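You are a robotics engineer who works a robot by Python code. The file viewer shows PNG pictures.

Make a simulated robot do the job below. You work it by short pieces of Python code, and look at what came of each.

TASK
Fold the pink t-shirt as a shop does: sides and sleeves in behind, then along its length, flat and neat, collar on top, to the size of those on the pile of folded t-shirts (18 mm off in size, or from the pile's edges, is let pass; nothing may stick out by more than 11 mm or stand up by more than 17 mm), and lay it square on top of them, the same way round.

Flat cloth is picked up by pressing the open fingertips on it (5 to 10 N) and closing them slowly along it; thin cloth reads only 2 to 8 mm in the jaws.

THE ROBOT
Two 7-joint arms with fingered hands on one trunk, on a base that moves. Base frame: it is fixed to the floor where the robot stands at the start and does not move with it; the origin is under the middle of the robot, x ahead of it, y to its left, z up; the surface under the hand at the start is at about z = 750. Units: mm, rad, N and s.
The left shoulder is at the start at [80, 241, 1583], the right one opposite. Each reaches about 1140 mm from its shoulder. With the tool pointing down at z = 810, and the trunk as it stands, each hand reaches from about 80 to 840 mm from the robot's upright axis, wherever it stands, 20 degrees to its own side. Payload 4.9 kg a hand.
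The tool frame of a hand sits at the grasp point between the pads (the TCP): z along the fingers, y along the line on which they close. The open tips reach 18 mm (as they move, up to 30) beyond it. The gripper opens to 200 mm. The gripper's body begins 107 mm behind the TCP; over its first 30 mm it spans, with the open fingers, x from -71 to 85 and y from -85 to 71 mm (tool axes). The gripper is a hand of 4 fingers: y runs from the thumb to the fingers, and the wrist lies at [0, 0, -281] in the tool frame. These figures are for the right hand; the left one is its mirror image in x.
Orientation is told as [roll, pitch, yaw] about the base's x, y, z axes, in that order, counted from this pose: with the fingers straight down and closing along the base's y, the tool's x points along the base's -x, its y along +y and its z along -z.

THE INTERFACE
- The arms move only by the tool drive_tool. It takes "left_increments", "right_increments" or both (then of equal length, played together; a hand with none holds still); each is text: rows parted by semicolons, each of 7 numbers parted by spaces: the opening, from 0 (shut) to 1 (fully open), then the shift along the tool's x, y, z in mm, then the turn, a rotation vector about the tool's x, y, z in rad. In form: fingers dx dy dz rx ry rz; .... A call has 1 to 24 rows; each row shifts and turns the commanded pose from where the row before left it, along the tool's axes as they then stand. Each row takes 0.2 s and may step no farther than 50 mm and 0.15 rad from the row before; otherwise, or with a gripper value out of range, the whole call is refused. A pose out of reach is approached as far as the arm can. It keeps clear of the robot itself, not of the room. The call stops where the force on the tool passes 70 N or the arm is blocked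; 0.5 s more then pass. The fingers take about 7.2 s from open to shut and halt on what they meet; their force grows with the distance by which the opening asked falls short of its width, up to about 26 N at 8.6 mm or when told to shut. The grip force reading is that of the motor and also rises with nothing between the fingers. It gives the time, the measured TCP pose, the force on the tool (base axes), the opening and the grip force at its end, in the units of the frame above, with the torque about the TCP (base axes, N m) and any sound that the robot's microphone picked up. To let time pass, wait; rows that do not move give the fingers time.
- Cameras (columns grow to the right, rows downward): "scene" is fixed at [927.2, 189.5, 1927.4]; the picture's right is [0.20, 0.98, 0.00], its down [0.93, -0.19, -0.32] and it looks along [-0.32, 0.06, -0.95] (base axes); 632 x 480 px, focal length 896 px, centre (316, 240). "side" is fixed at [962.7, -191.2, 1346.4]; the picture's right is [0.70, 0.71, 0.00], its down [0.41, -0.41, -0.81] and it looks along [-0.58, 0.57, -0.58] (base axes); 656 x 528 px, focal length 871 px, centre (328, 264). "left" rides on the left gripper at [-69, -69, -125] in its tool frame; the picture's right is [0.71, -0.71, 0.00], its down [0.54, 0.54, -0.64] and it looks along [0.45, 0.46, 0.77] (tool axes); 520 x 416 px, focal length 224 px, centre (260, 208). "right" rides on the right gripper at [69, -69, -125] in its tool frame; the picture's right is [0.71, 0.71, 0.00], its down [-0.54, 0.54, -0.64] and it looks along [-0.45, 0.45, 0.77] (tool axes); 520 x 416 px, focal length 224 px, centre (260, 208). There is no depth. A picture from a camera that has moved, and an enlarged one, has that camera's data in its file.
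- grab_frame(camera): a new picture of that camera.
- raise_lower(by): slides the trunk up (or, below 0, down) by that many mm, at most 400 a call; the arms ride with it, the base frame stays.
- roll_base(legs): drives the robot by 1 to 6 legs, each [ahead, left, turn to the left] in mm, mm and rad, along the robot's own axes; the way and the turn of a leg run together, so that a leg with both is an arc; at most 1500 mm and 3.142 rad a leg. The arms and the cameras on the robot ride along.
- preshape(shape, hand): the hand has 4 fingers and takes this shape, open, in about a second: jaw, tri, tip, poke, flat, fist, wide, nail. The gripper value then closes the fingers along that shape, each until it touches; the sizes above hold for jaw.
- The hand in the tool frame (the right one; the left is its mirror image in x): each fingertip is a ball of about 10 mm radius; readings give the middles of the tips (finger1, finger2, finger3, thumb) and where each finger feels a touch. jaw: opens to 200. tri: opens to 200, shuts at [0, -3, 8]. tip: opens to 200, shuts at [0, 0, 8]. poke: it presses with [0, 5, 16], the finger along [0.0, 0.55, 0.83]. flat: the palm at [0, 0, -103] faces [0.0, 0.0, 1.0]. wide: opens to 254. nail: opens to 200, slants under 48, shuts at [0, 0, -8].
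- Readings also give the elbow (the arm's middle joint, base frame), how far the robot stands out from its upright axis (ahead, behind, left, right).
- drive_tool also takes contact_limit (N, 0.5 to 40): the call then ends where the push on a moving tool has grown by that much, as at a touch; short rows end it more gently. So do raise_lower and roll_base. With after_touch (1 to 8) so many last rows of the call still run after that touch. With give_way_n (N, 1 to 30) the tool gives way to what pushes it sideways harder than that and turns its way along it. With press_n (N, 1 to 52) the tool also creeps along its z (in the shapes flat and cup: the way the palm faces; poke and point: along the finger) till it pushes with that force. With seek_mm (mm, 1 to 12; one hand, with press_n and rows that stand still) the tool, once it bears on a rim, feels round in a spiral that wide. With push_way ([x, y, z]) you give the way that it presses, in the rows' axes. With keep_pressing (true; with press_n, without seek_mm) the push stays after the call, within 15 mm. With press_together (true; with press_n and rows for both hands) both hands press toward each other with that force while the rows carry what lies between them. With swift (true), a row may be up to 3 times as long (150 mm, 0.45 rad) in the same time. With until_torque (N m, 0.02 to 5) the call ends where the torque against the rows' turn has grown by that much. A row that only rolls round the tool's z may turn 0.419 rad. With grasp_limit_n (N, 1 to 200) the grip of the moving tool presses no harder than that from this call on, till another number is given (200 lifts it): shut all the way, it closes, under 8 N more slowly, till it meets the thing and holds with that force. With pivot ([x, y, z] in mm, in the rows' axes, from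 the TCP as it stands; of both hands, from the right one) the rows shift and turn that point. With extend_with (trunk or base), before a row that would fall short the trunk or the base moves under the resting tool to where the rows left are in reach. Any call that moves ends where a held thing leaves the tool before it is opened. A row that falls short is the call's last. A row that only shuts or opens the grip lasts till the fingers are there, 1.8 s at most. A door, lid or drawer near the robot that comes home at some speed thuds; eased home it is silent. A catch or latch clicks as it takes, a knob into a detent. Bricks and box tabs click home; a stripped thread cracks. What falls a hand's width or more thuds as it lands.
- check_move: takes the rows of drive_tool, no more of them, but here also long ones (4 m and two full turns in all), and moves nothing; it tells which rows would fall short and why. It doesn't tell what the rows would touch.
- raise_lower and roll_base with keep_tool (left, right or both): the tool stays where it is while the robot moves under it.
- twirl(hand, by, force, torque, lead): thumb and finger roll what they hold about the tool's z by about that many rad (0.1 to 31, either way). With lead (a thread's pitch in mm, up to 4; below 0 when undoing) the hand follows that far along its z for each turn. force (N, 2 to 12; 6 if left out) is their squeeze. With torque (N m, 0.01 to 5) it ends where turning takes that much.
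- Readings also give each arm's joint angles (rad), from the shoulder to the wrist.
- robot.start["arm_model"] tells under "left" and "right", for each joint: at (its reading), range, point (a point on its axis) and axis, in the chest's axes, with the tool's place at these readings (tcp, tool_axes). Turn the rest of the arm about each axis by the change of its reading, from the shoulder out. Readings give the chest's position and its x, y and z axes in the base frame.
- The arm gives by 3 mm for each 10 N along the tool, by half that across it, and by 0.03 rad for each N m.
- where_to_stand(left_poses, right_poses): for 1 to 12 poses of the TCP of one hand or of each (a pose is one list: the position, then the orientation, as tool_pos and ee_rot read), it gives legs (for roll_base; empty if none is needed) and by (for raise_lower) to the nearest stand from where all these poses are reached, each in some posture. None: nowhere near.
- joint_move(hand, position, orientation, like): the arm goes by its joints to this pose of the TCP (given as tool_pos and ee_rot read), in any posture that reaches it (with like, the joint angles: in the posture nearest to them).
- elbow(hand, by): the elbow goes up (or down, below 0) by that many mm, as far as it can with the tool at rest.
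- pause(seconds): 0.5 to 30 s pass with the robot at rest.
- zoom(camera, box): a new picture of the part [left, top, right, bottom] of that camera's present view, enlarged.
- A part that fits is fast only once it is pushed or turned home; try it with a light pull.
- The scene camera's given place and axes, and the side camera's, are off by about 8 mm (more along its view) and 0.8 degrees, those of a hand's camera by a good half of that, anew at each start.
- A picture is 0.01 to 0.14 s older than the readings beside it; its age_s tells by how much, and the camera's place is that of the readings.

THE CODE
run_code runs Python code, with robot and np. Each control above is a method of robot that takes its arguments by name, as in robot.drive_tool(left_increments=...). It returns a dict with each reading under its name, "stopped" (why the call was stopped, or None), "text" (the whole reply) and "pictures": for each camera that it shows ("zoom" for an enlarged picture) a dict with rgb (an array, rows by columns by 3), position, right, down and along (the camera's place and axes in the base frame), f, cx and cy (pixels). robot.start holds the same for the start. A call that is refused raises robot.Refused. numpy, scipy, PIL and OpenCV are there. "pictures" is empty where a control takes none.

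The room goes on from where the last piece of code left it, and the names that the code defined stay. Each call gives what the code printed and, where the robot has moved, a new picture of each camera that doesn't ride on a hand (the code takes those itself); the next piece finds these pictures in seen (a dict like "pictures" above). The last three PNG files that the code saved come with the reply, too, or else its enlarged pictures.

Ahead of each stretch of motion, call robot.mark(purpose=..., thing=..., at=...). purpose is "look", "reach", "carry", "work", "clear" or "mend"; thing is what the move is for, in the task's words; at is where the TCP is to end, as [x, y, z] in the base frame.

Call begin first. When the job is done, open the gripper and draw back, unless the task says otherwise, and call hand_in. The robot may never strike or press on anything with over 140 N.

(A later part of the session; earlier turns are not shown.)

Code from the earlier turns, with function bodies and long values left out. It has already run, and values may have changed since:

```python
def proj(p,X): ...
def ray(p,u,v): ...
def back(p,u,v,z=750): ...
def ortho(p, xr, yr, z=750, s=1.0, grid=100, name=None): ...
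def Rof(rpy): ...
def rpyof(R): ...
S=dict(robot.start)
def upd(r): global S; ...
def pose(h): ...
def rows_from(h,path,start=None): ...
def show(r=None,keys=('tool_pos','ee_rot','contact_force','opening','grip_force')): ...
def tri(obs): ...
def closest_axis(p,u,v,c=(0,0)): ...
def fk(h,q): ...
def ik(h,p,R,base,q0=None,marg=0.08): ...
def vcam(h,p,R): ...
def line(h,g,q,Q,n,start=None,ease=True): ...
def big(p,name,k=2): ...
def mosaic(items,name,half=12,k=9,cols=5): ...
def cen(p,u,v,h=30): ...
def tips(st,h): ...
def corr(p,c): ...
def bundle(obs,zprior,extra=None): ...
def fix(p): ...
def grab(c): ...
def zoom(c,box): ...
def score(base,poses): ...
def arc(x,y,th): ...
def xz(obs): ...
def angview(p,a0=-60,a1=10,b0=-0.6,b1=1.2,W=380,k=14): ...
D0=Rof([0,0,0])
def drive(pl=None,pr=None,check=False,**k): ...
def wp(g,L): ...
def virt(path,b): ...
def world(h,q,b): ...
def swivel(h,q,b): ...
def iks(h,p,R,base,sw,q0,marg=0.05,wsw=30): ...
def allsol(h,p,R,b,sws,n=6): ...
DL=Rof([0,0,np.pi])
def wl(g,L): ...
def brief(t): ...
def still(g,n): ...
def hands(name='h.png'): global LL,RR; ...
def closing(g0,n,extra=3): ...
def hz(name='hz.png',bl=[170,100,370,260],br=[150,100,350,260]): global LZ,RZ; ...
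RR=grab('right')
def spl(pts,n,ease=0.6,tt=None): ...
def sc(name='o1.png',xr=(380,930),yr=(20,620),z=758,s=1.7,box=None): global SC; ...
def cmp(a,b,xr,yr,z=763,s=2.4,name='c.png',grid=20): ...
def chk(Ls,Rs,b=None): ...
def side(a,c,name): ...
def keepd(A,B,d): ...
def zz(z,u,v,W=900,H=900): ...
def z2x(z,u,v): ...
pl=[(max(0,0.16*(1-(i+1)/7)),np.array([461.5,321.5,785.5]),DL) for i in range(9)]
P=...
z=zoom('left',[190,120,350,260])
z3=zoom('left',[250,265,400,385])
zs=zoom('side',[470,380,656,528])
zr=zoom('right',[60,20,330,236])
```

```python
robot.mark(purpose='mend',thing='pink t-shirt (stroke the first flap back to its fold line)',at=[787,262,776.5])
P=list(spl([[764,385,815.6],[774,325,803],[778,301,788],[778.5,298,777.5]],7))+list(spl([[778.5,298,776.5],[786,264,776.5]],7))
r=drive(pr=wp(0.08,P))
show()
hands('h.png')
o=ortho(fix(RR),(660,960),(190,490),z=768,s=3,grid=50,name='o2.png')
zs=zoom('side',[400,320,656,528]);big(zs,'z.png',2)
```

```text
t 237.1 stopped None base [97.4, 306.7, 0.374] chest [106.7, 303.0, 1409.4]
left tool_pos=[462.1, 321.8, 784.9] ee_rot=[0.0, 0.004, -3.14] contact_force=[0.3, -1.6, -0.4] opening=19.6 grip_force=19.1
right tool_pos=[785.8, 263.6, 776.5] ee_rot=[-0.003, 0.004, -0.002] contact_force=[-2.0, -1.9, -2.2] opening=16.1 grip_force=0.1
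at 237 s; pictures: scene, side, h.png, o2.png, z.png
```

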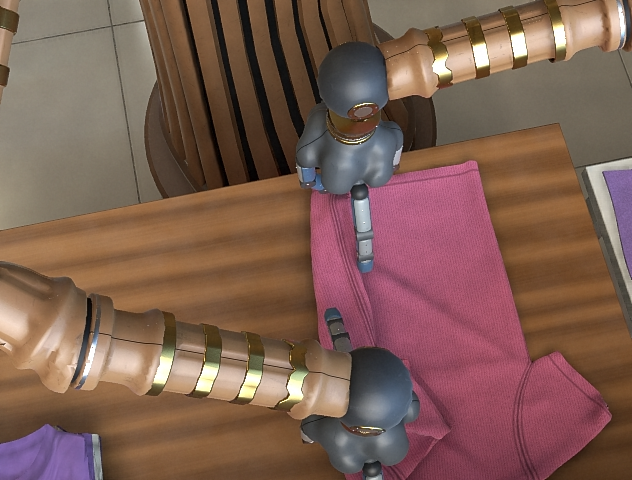

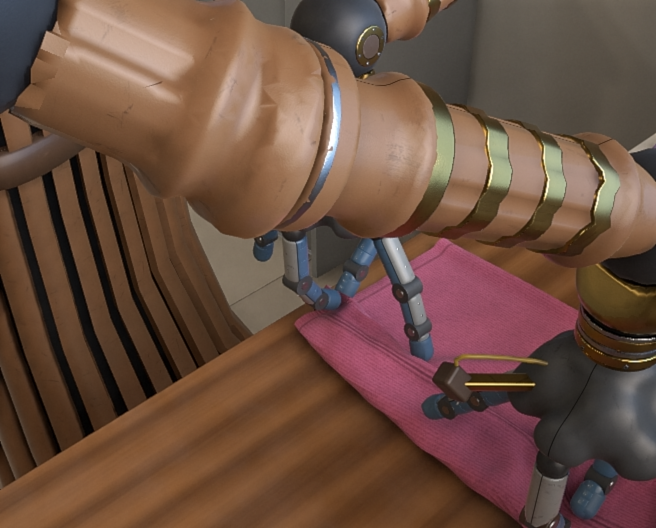

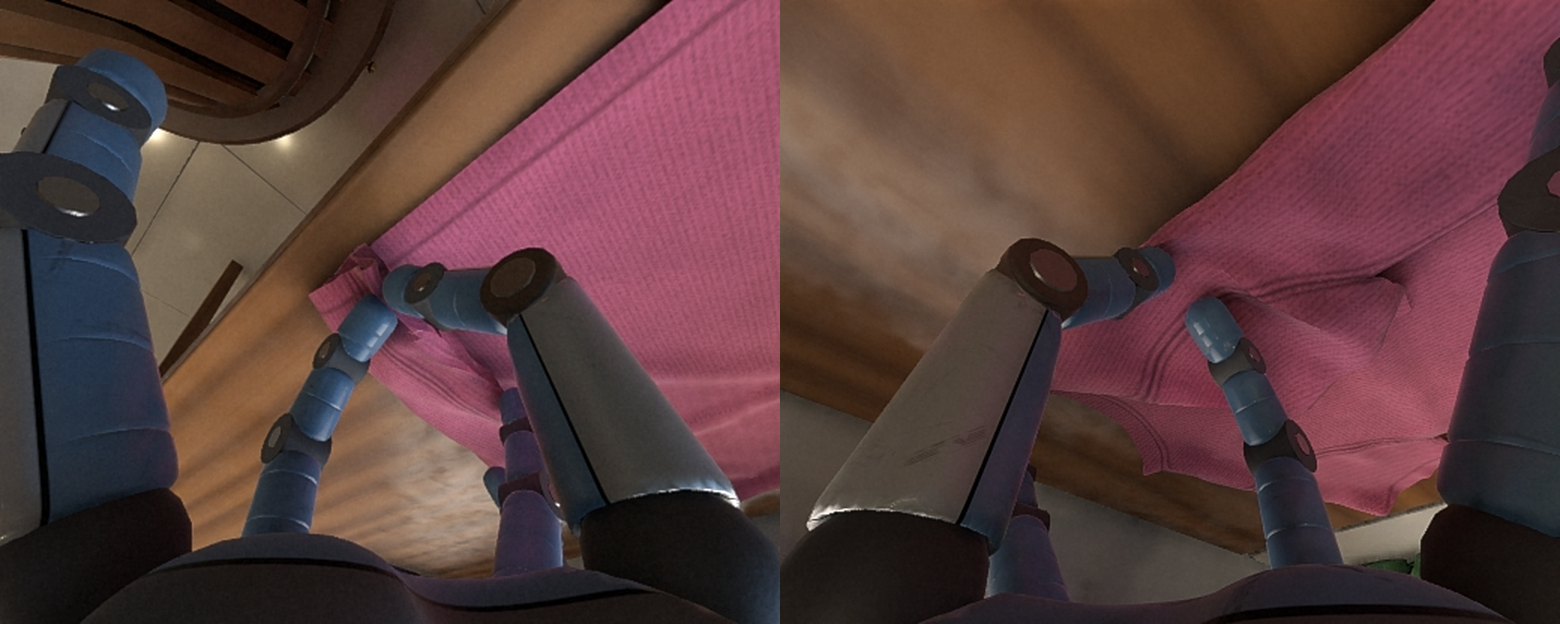

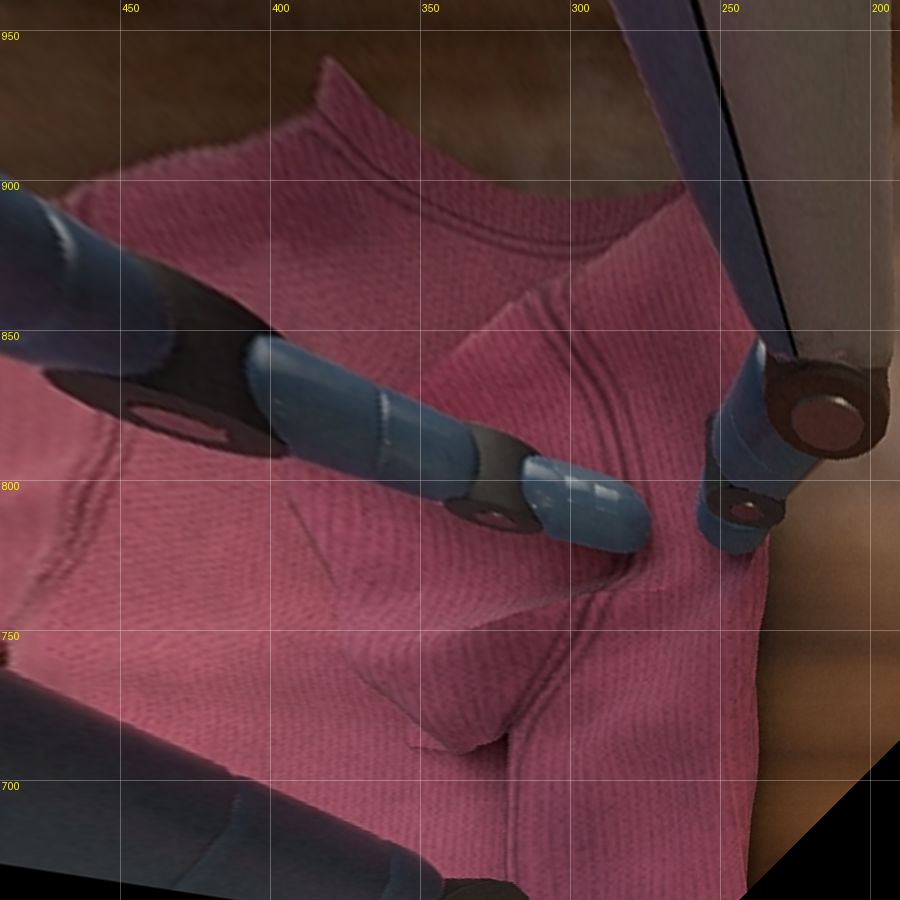

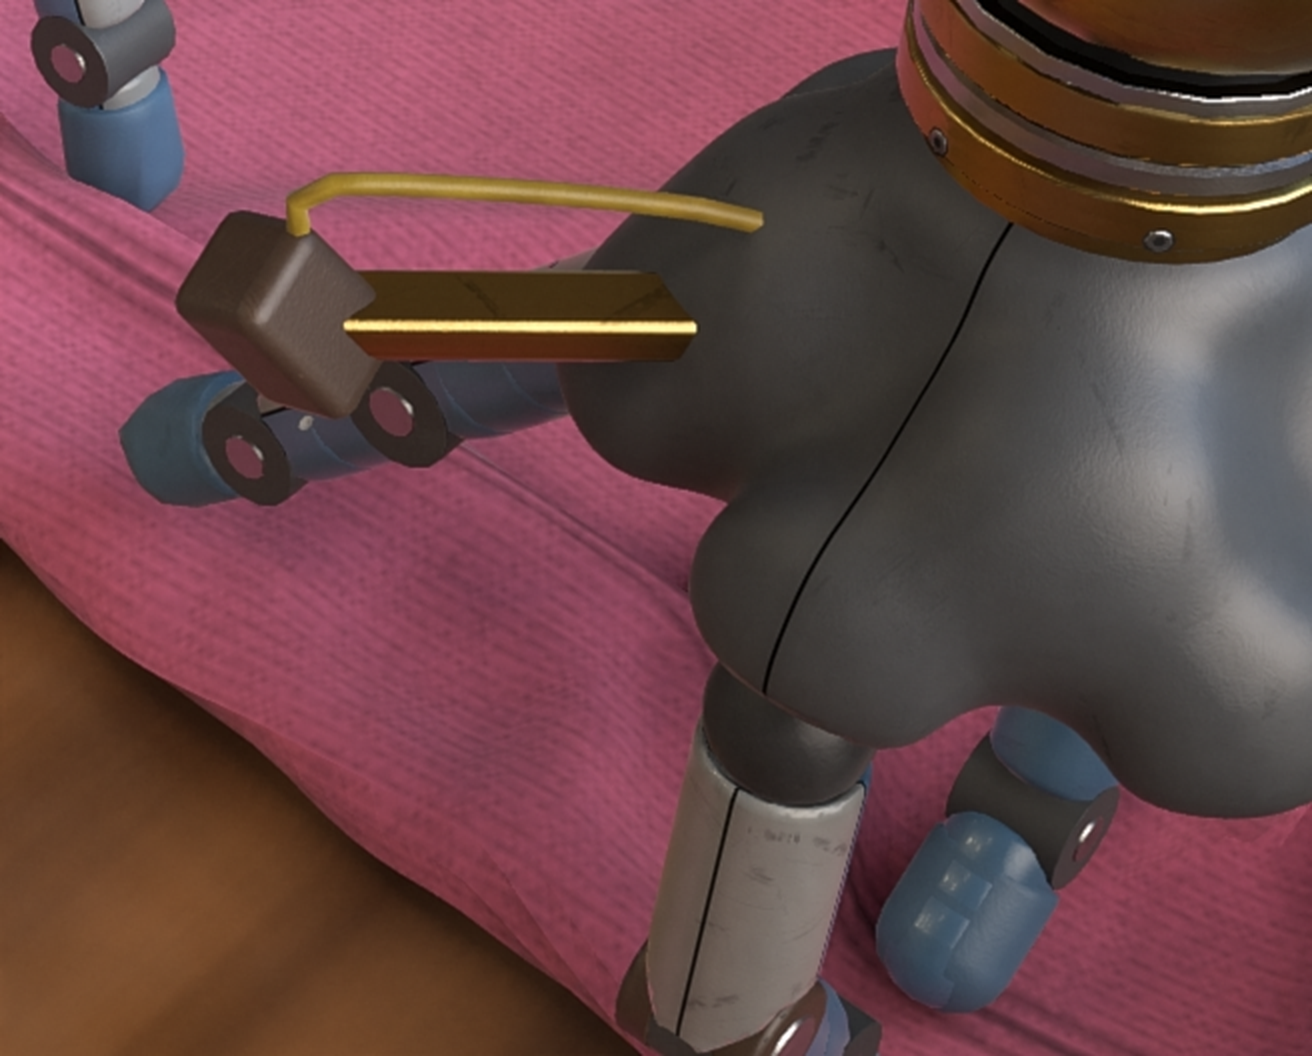

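```python
P=list(spl([[785.8,263.6,776.5],[790,241,776.5]],5))+list(spl([[790,241,776.5],[792,241,790],[808,262,806],[834,292,806]],8))
r=drive(pr=wp(0.08,P))
show()
hands('h.png')
o=ortho(fix(RR),(660,960),(190,490),z=768,s=3,grid=50,name='o2.png')
sc('o1.png',xr=(380,950),yr=(100,620))
```

```text
t 239.9 stopped None base [97.4, 306.7, 0.374] chest [107.1, 303.4, 1409.8]
left tool_pos=[462.3, 321.9, 784.9] ee_rot=[0.0, 0.004, -3.14] contact_force=[0.4, -1.5, -0.4] opening=19.6 grip_force=20.2
right tool_pos=[834.1, 291.9, 805.6] ee_rot=[0.002, 0.002, -0.002] contact_force=[-1.4, 0.5, -1.6] opening=16.1 grip_force=0.1
at 240 s; pictures: scene, side, h.png, o2.png, o1.png
```

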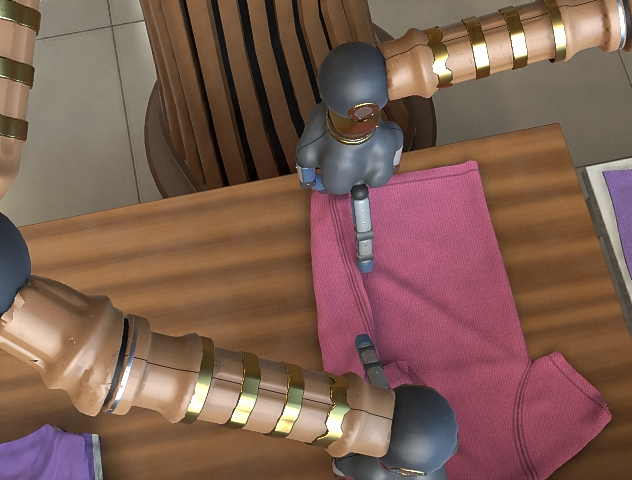

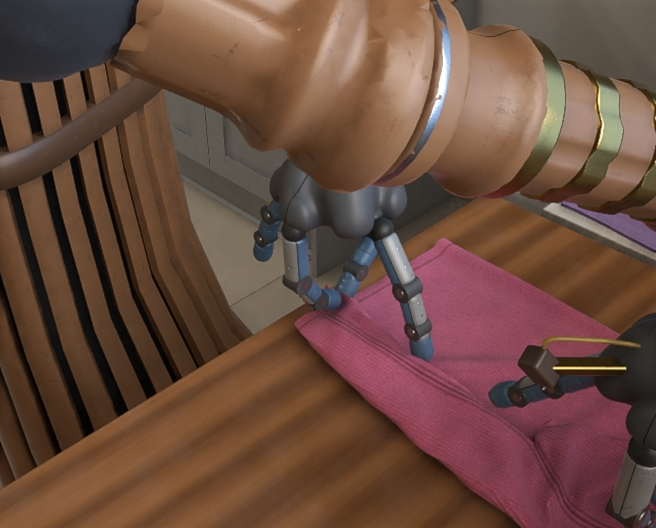

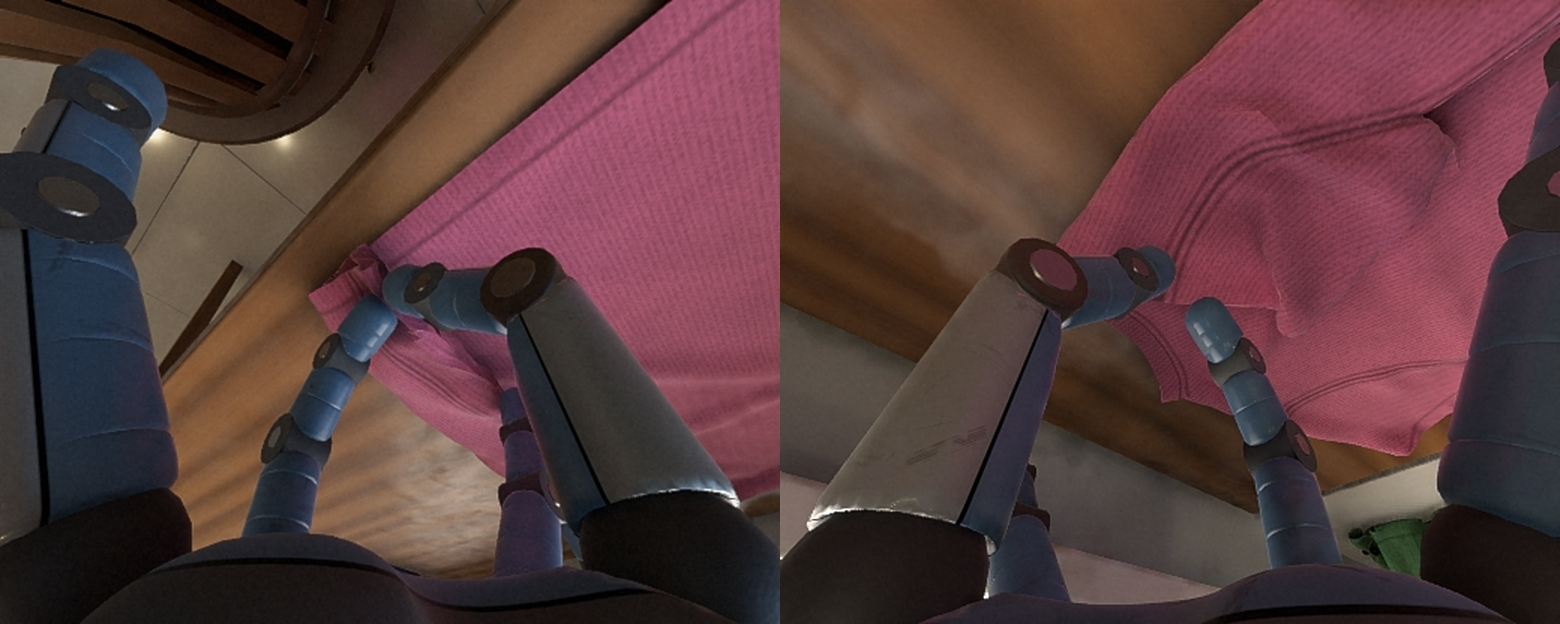

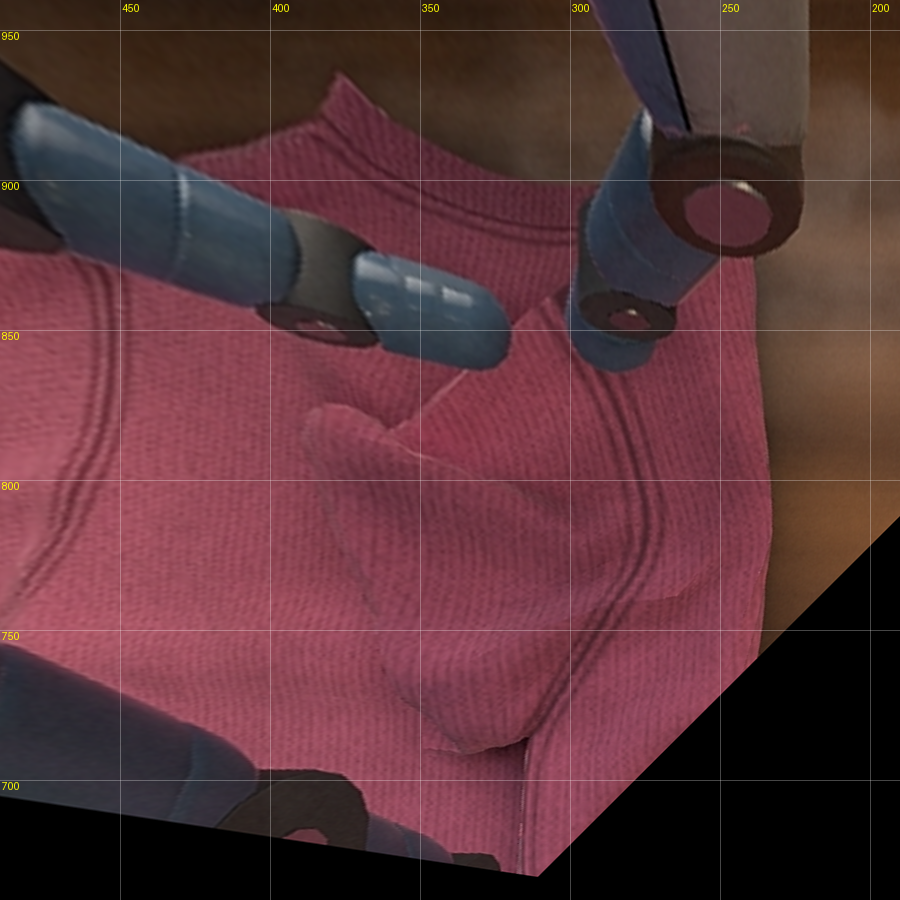

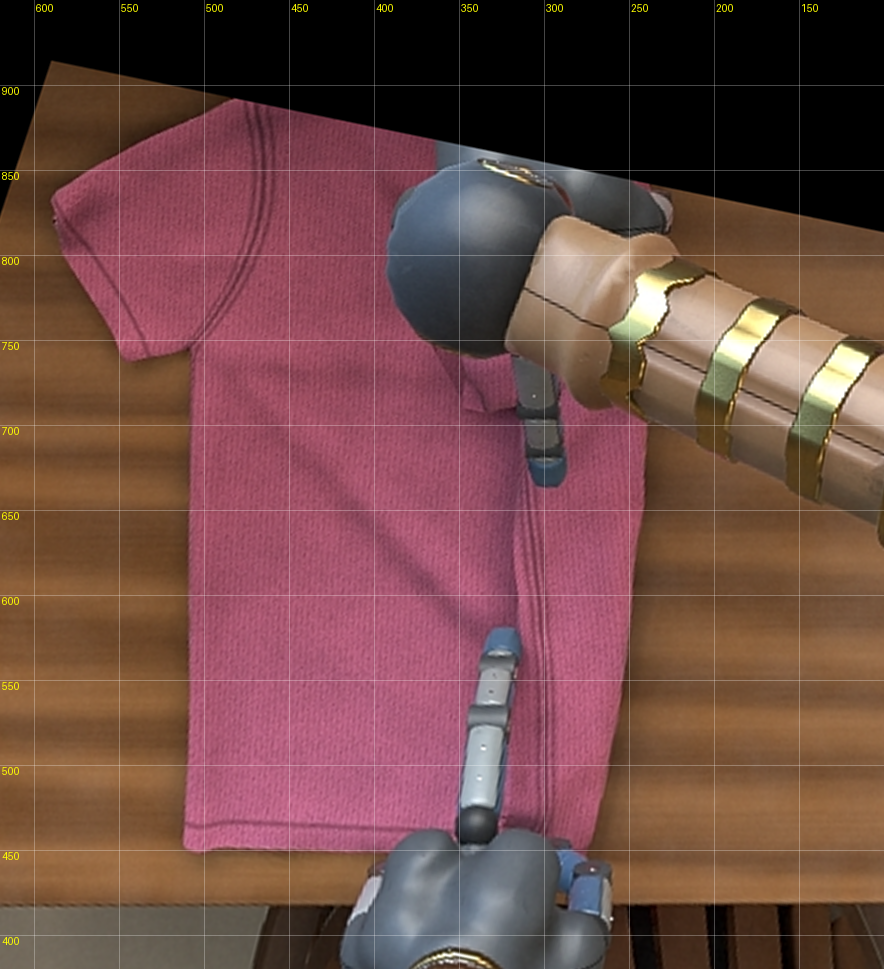

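```python
zr=zoom('right',[260,40,480,240]);big(zr,'z1.png',2)
zs=zoom('side',[490,395,656,528]);big(zs,'z2.png',2)
```

```text
at 240 s; pictures: z1.png, z2.png
```

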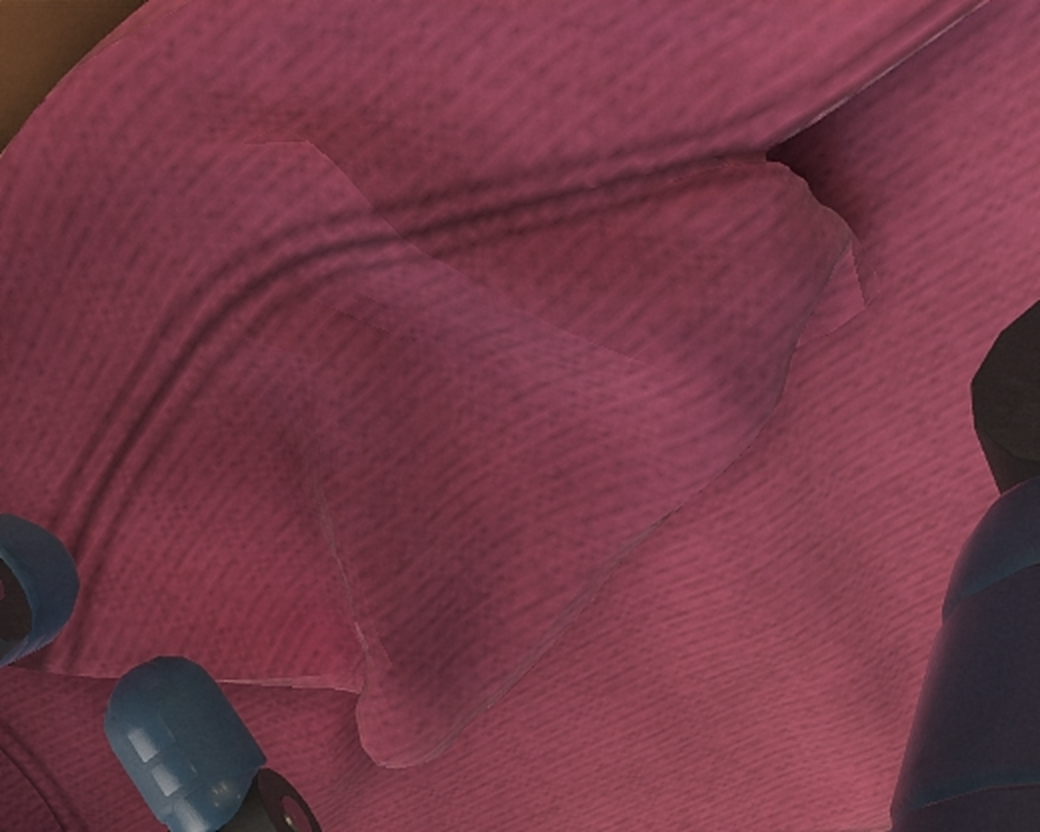

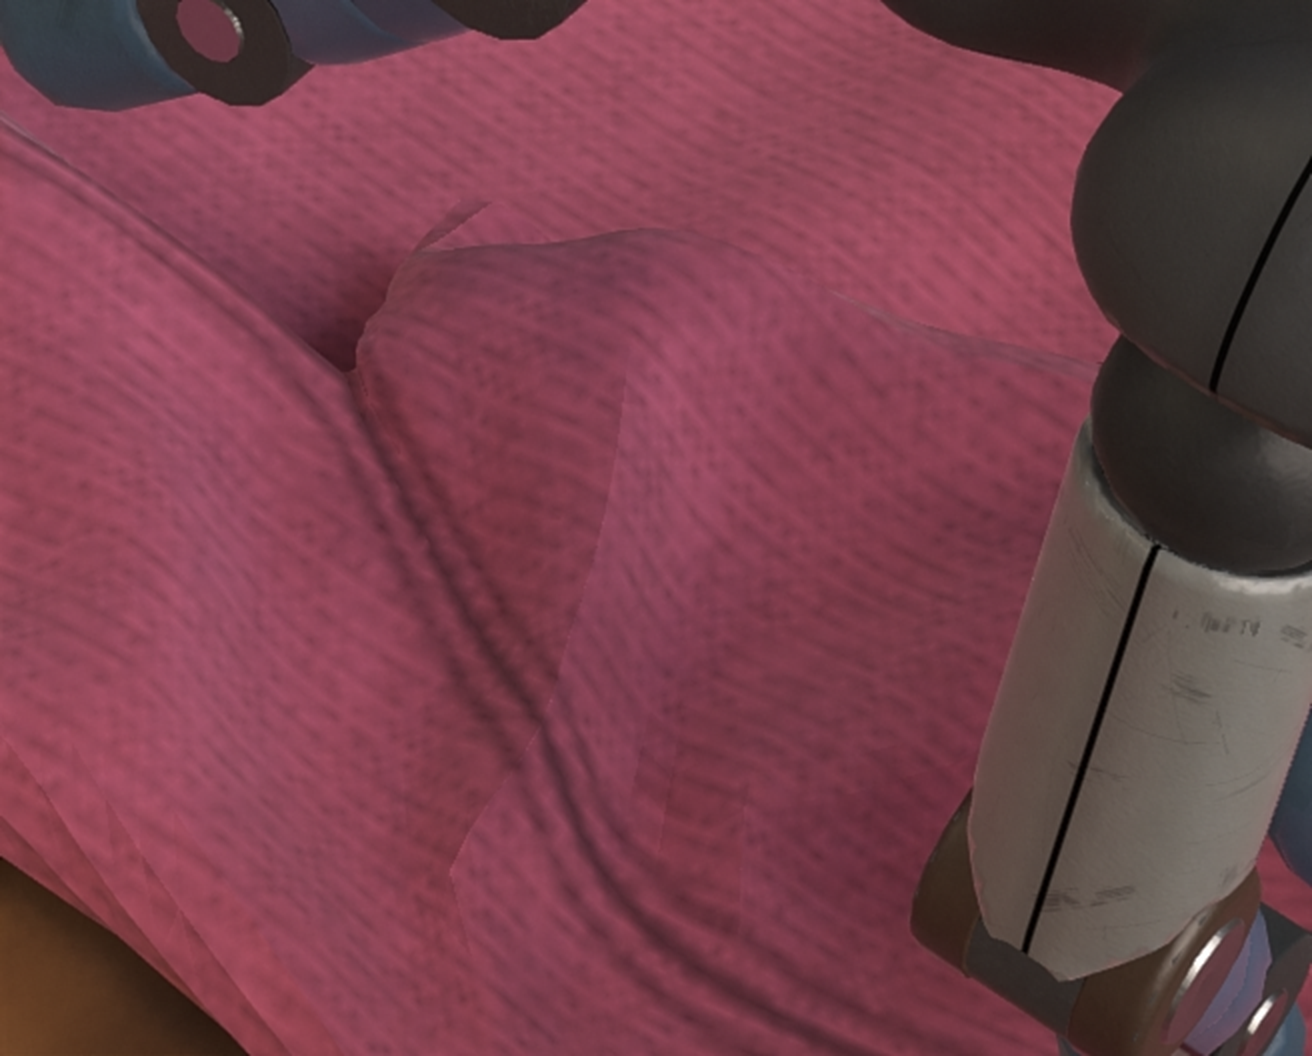

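```python
P=list(spl([[834,292,805.6],[795,335,808],[764,357,803],[763,353,792],[768,343,782],[777,323,778],[781,317,790],[795,312,808]],22))
r=drive(pr=wp(0.08,P))
show()
hands('h.png')
o=ortho(fix(RR),(660,960),(190,490),z=768,s=3,grid=50,name='o2.png')
zs=zoom('side',[490,395,656,528]);big(zs,'z2.png',2)
```

```text
t 244.8 stopped None base [97.4, 306.7, 0.374] chest [106.8, 303.1, 1409.7]
left tool_pos=[462.2, 321.7, 784.9] ee_rot=[-0.002, 0.004, -3.14] contact_force=[-0.2, -1.1, 0.2] opening=19.6 grip_force=20.1
right tool_pos=[794.6, 311.6, 808.9] ee_rot=[0.002, 0.0, -0.002] contact_force=[-1.2, -0.6, -1.1] opening=16.1 grip_force=0.0
at 245 s; pictures: scene, side, h.png, o2.png, z2.png
```

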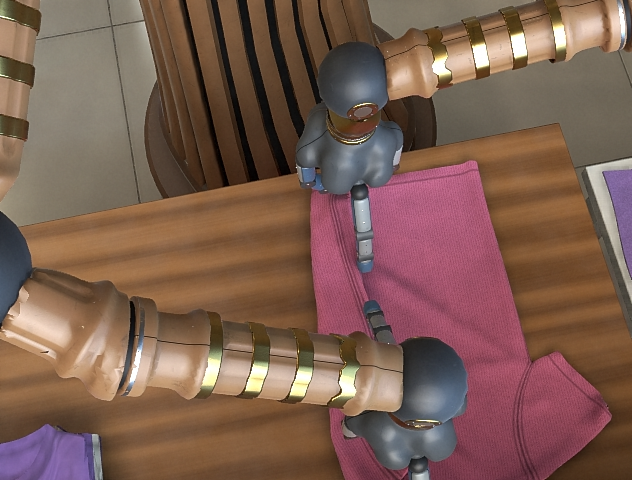

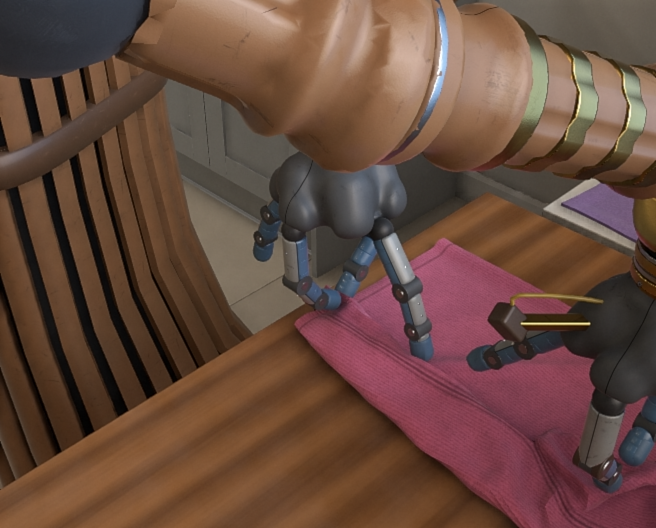

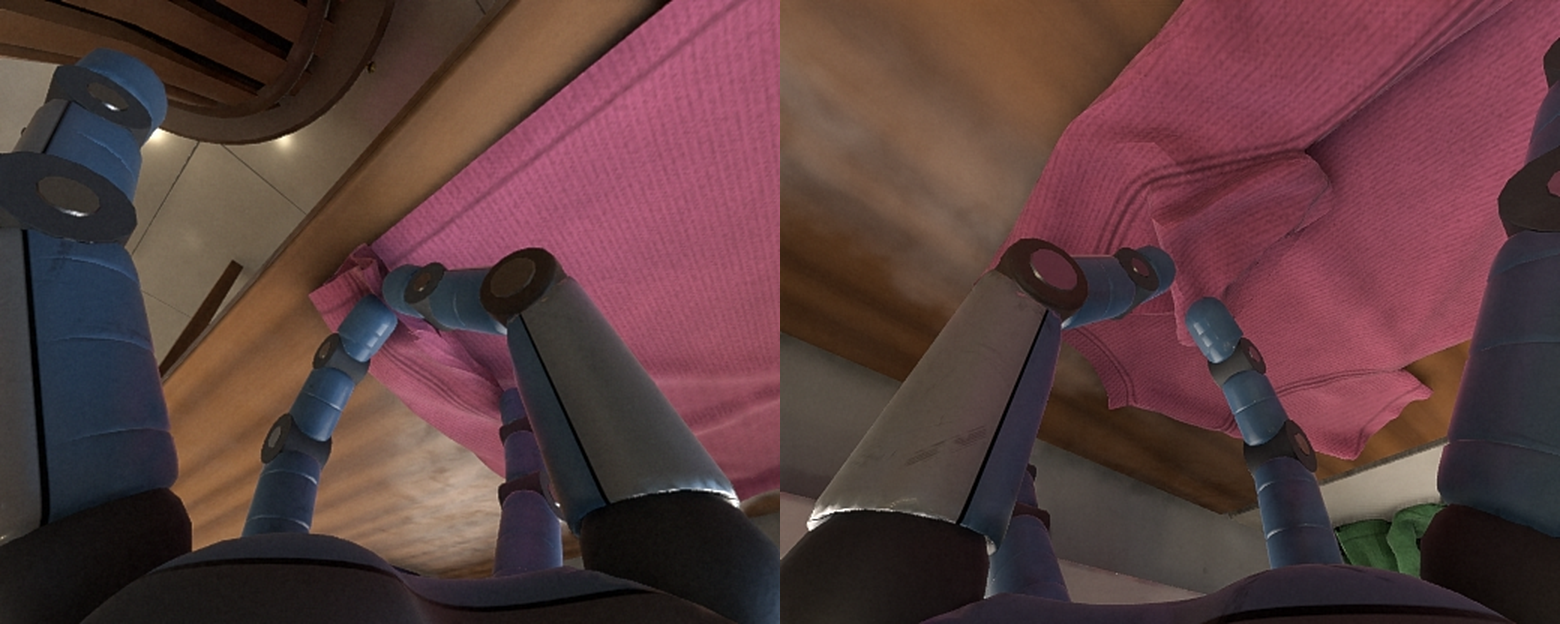

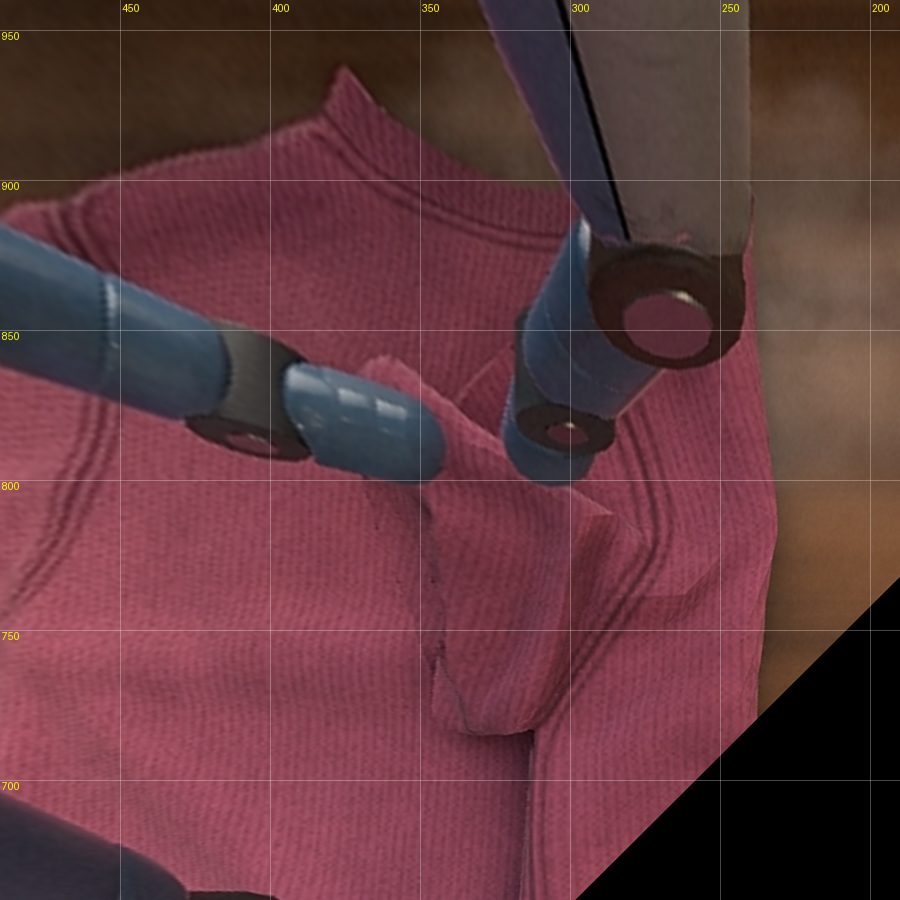

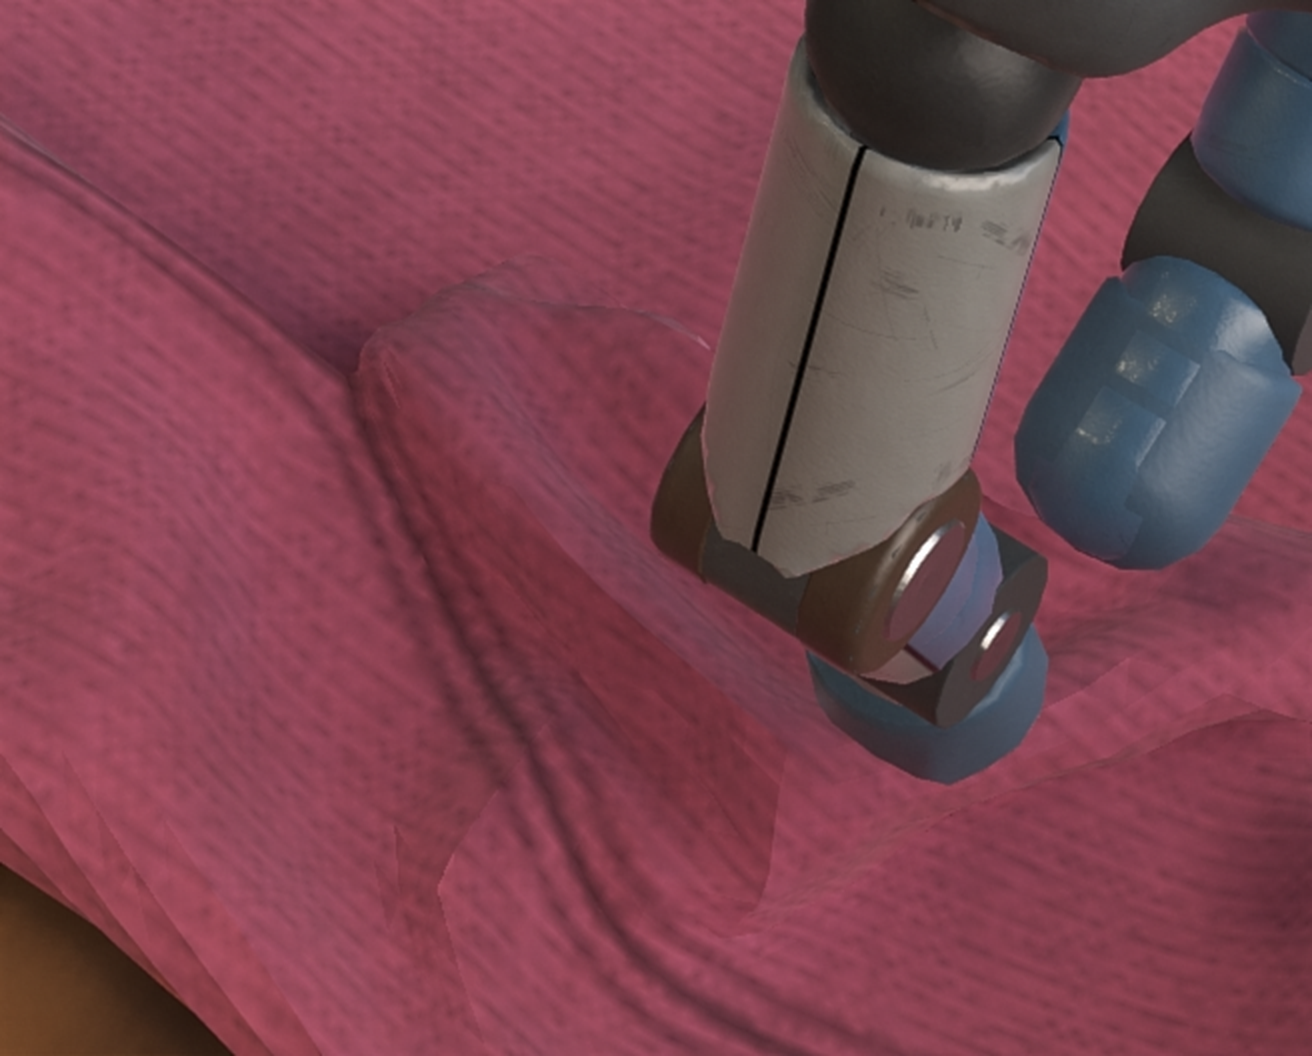

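```python
robot.mark(purpose='mend',thing='pink t-shirt (roll the shoulder corner out to the fold line)',at=[850,246,776])
P=list(spl([[794.6,311.6,809],[830,296,805],[848,285,790],[850,283,776.5]],7))+list(spl([[850,283,775.5],[850,246,775.5]],7))
pr=wp(0.08,P)+[(g,np.array(p,float),D0) for g,p in zip([0.08,0.1,0.13,0.16,0.19,0.2],[[849,245,783],[847,243,790],[845,240,795],[844,237,797],[844,235,797],[844,234,797]])]
r=drive(pr=pr)
show()
hands('h.png')
o=ortho(fix(RR),(720,960),(160,400),z=766,s=3.75,grid=25,name='o2.png')
```

```text
t 249.0 stopped None base [97.4, 306.7, 0.374] chest [107.0, 302.9, 1409.8]
left tool_pos=[462.2, 321.8, 784.9] ee_rot=[0.0, 0.004, -3.14] contact_force=[-0.4, -1.1, -0.1] opening=19.6 grip_force=20.0
right tool_pos=[844.6, 234.6, 796.8] ee_rot=[0.002, 0.0, -0.002] contact_force=[-1.2, -1.7, -0.9] opening=39.3 grip_force=0.0
at 249 s; pictures: scene, side, h.png, o2.png
```

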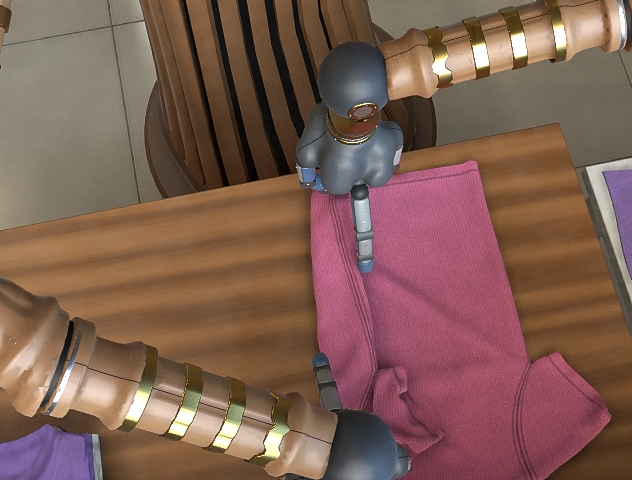

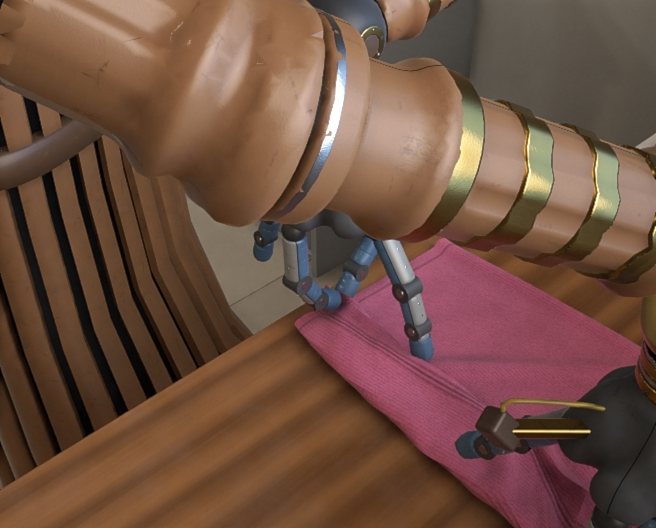

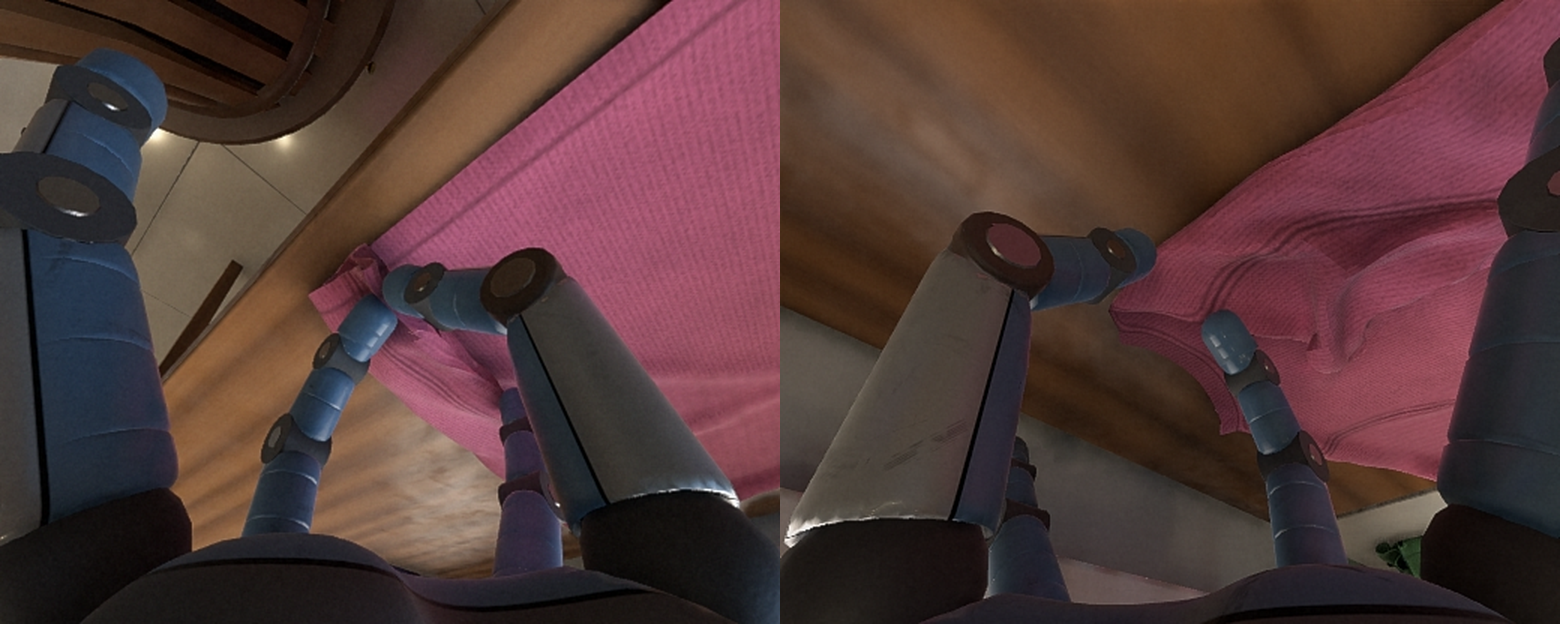

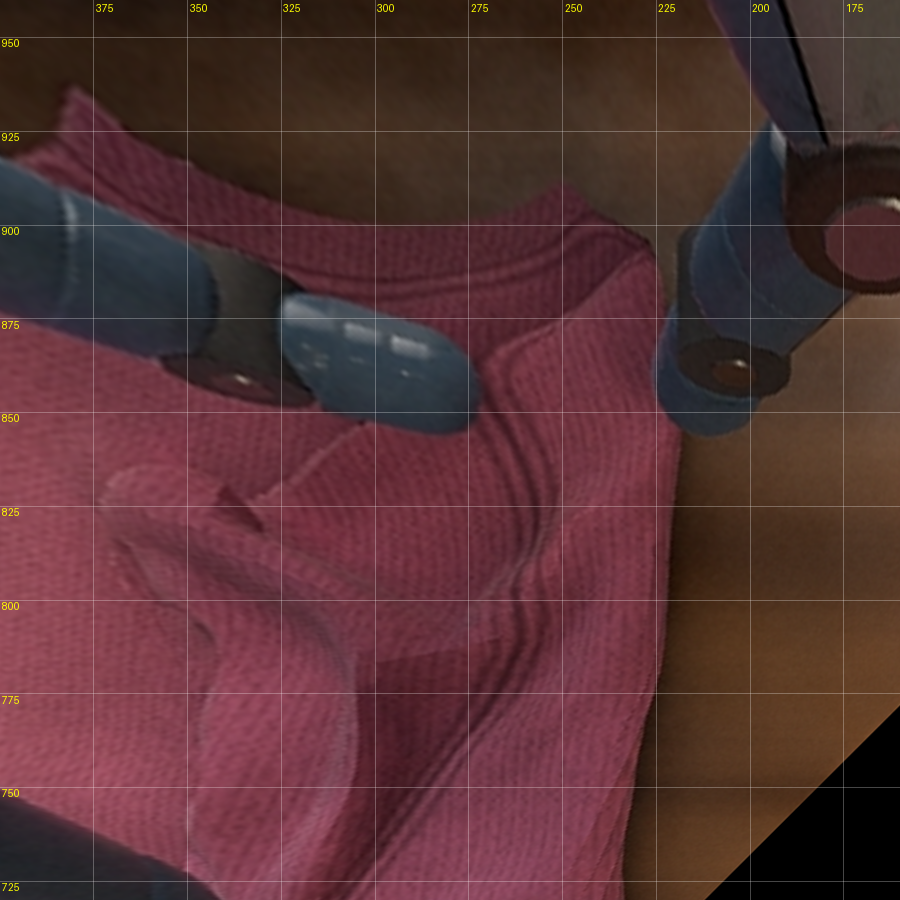

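```python
robot.mark(purpose='mend',thing='pink t-shirt (pinch the shoulder fold point)',at=[846,235,768])
r=drive(pr=wp(0.24,spl([[844.6,234.6,797],[846,235,779]],4)))
r=upd(robot.drive_tool(right_increments=still(0.24,4)+'; '+closing(0.24,11),press_n=6,grasp_limit_n=20))
show()
hz('hz.png')
```

```text
t 257.1 stopped None base [97.4, 306.7, 0.374] chest [106.0, 303.0, 1409.8]
left tool_pos=[461.4, 321.6, 785.4] ee_rot=[0.0, 0.004, -3.14] contact_force=[1.5, -0.9, 0.0] opening=19.6 grip_force=20.0
right tool_pos=[845.6, 235.2, 765.2] ee_rot=[-0.002, 0.003, 0.005] contact_force=[-2.0, 0.1, 5.2] opening=21.3 grip_force=20.0
at 257 s; pictures: scene, side, hz.png
```

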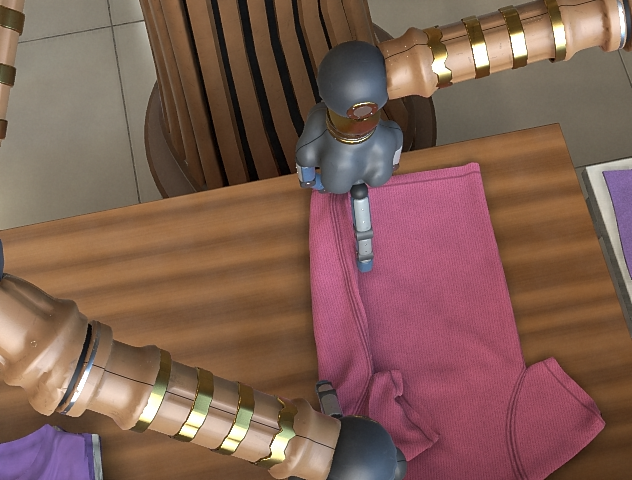

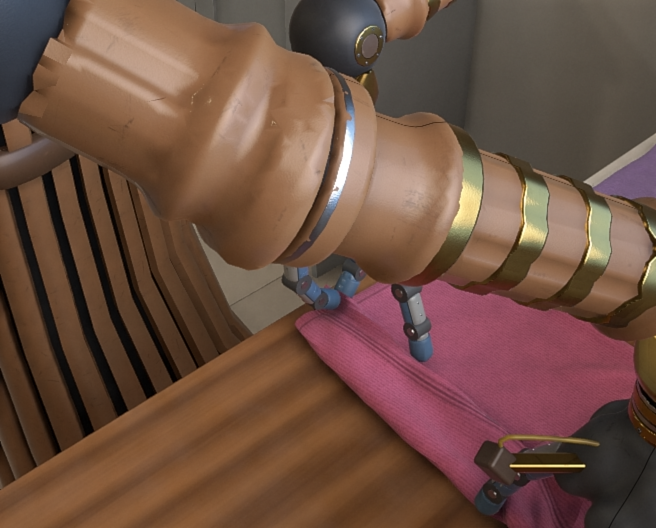

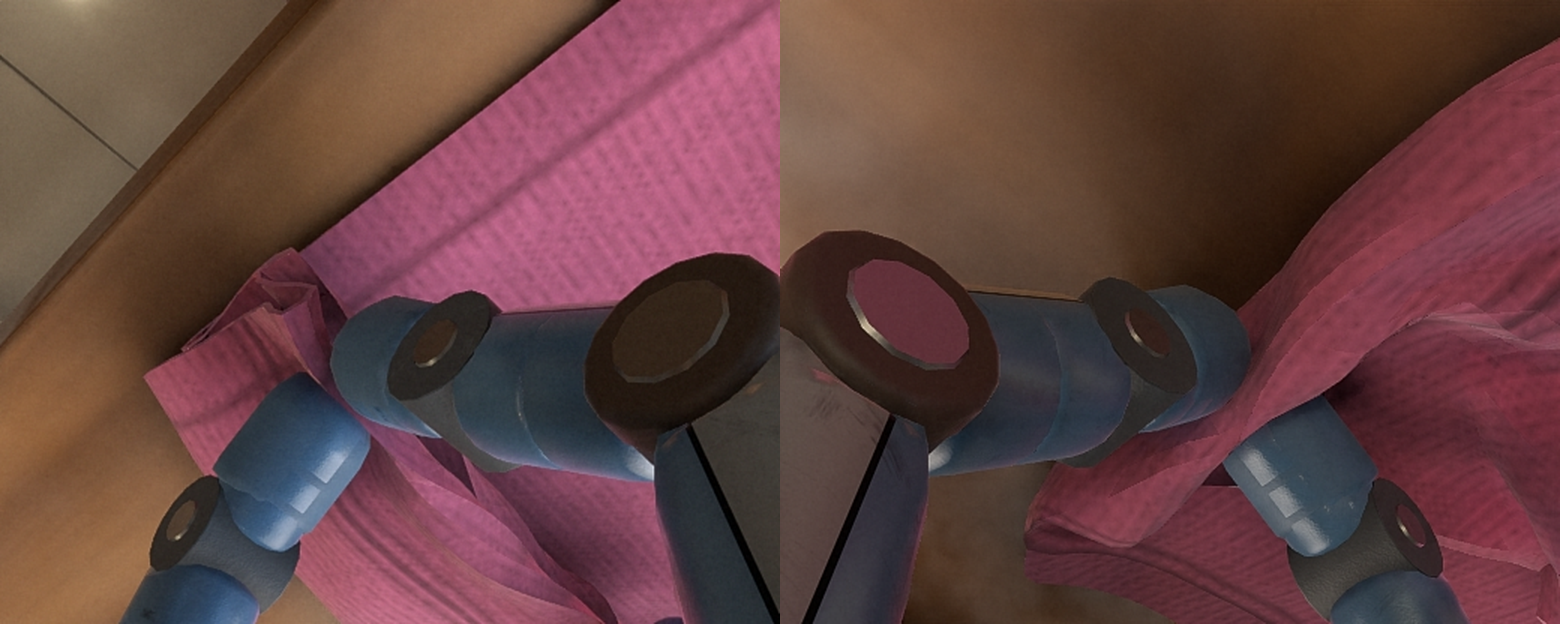

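```python
robot.mark(purpose='mend',thing='pink t-shirt (let the first flap hang out)',at=[858,395,935])
Rk=[[845.6,235,765],[847,243,785],[852,305,848],[858,392,935]]
Lk=[[461.4,321.6,785.4],[461,320,795],[457,318,850],[454,338,925]]
tt=[0,0.1,0.5,1]
pl=wl(0,spl(Lk,18,tt=tt));pr=wp(0,spl(Rk,18,tt=tt))
print(brief(drive(pl,pr,check=True)))
r=drive(pl,pr)
show()
hands('h.png')
zs=zoom('side',[250,130,656,528]);big(zs,'z2.png',2)
sc('o1.png',xr=(380,950),yr=(100,620))
```

```text
['every row is in reach']
t 261.8 stopped None base [97.4, 306.7, 0.374] chest [107.3, 303.9, 1408.2]
left tool_pos=[454.8, 338.4, 925.2] ee_rot=[-0.002, -0.005, 3.136] contact_force=[1.7, -0.4, -0.8] opening=19.6 grip_force=20.2
right tool_pos=[857.8, 391.8, 932.0] ee_rot=[-0.003, -0.002, 0.003] contact_force=[-1.0, -1.5, -1.6] opening=21.1 grip_force=19.8
at 262 s; pictures: scene, side, h.png, z2.png, o1.png
```

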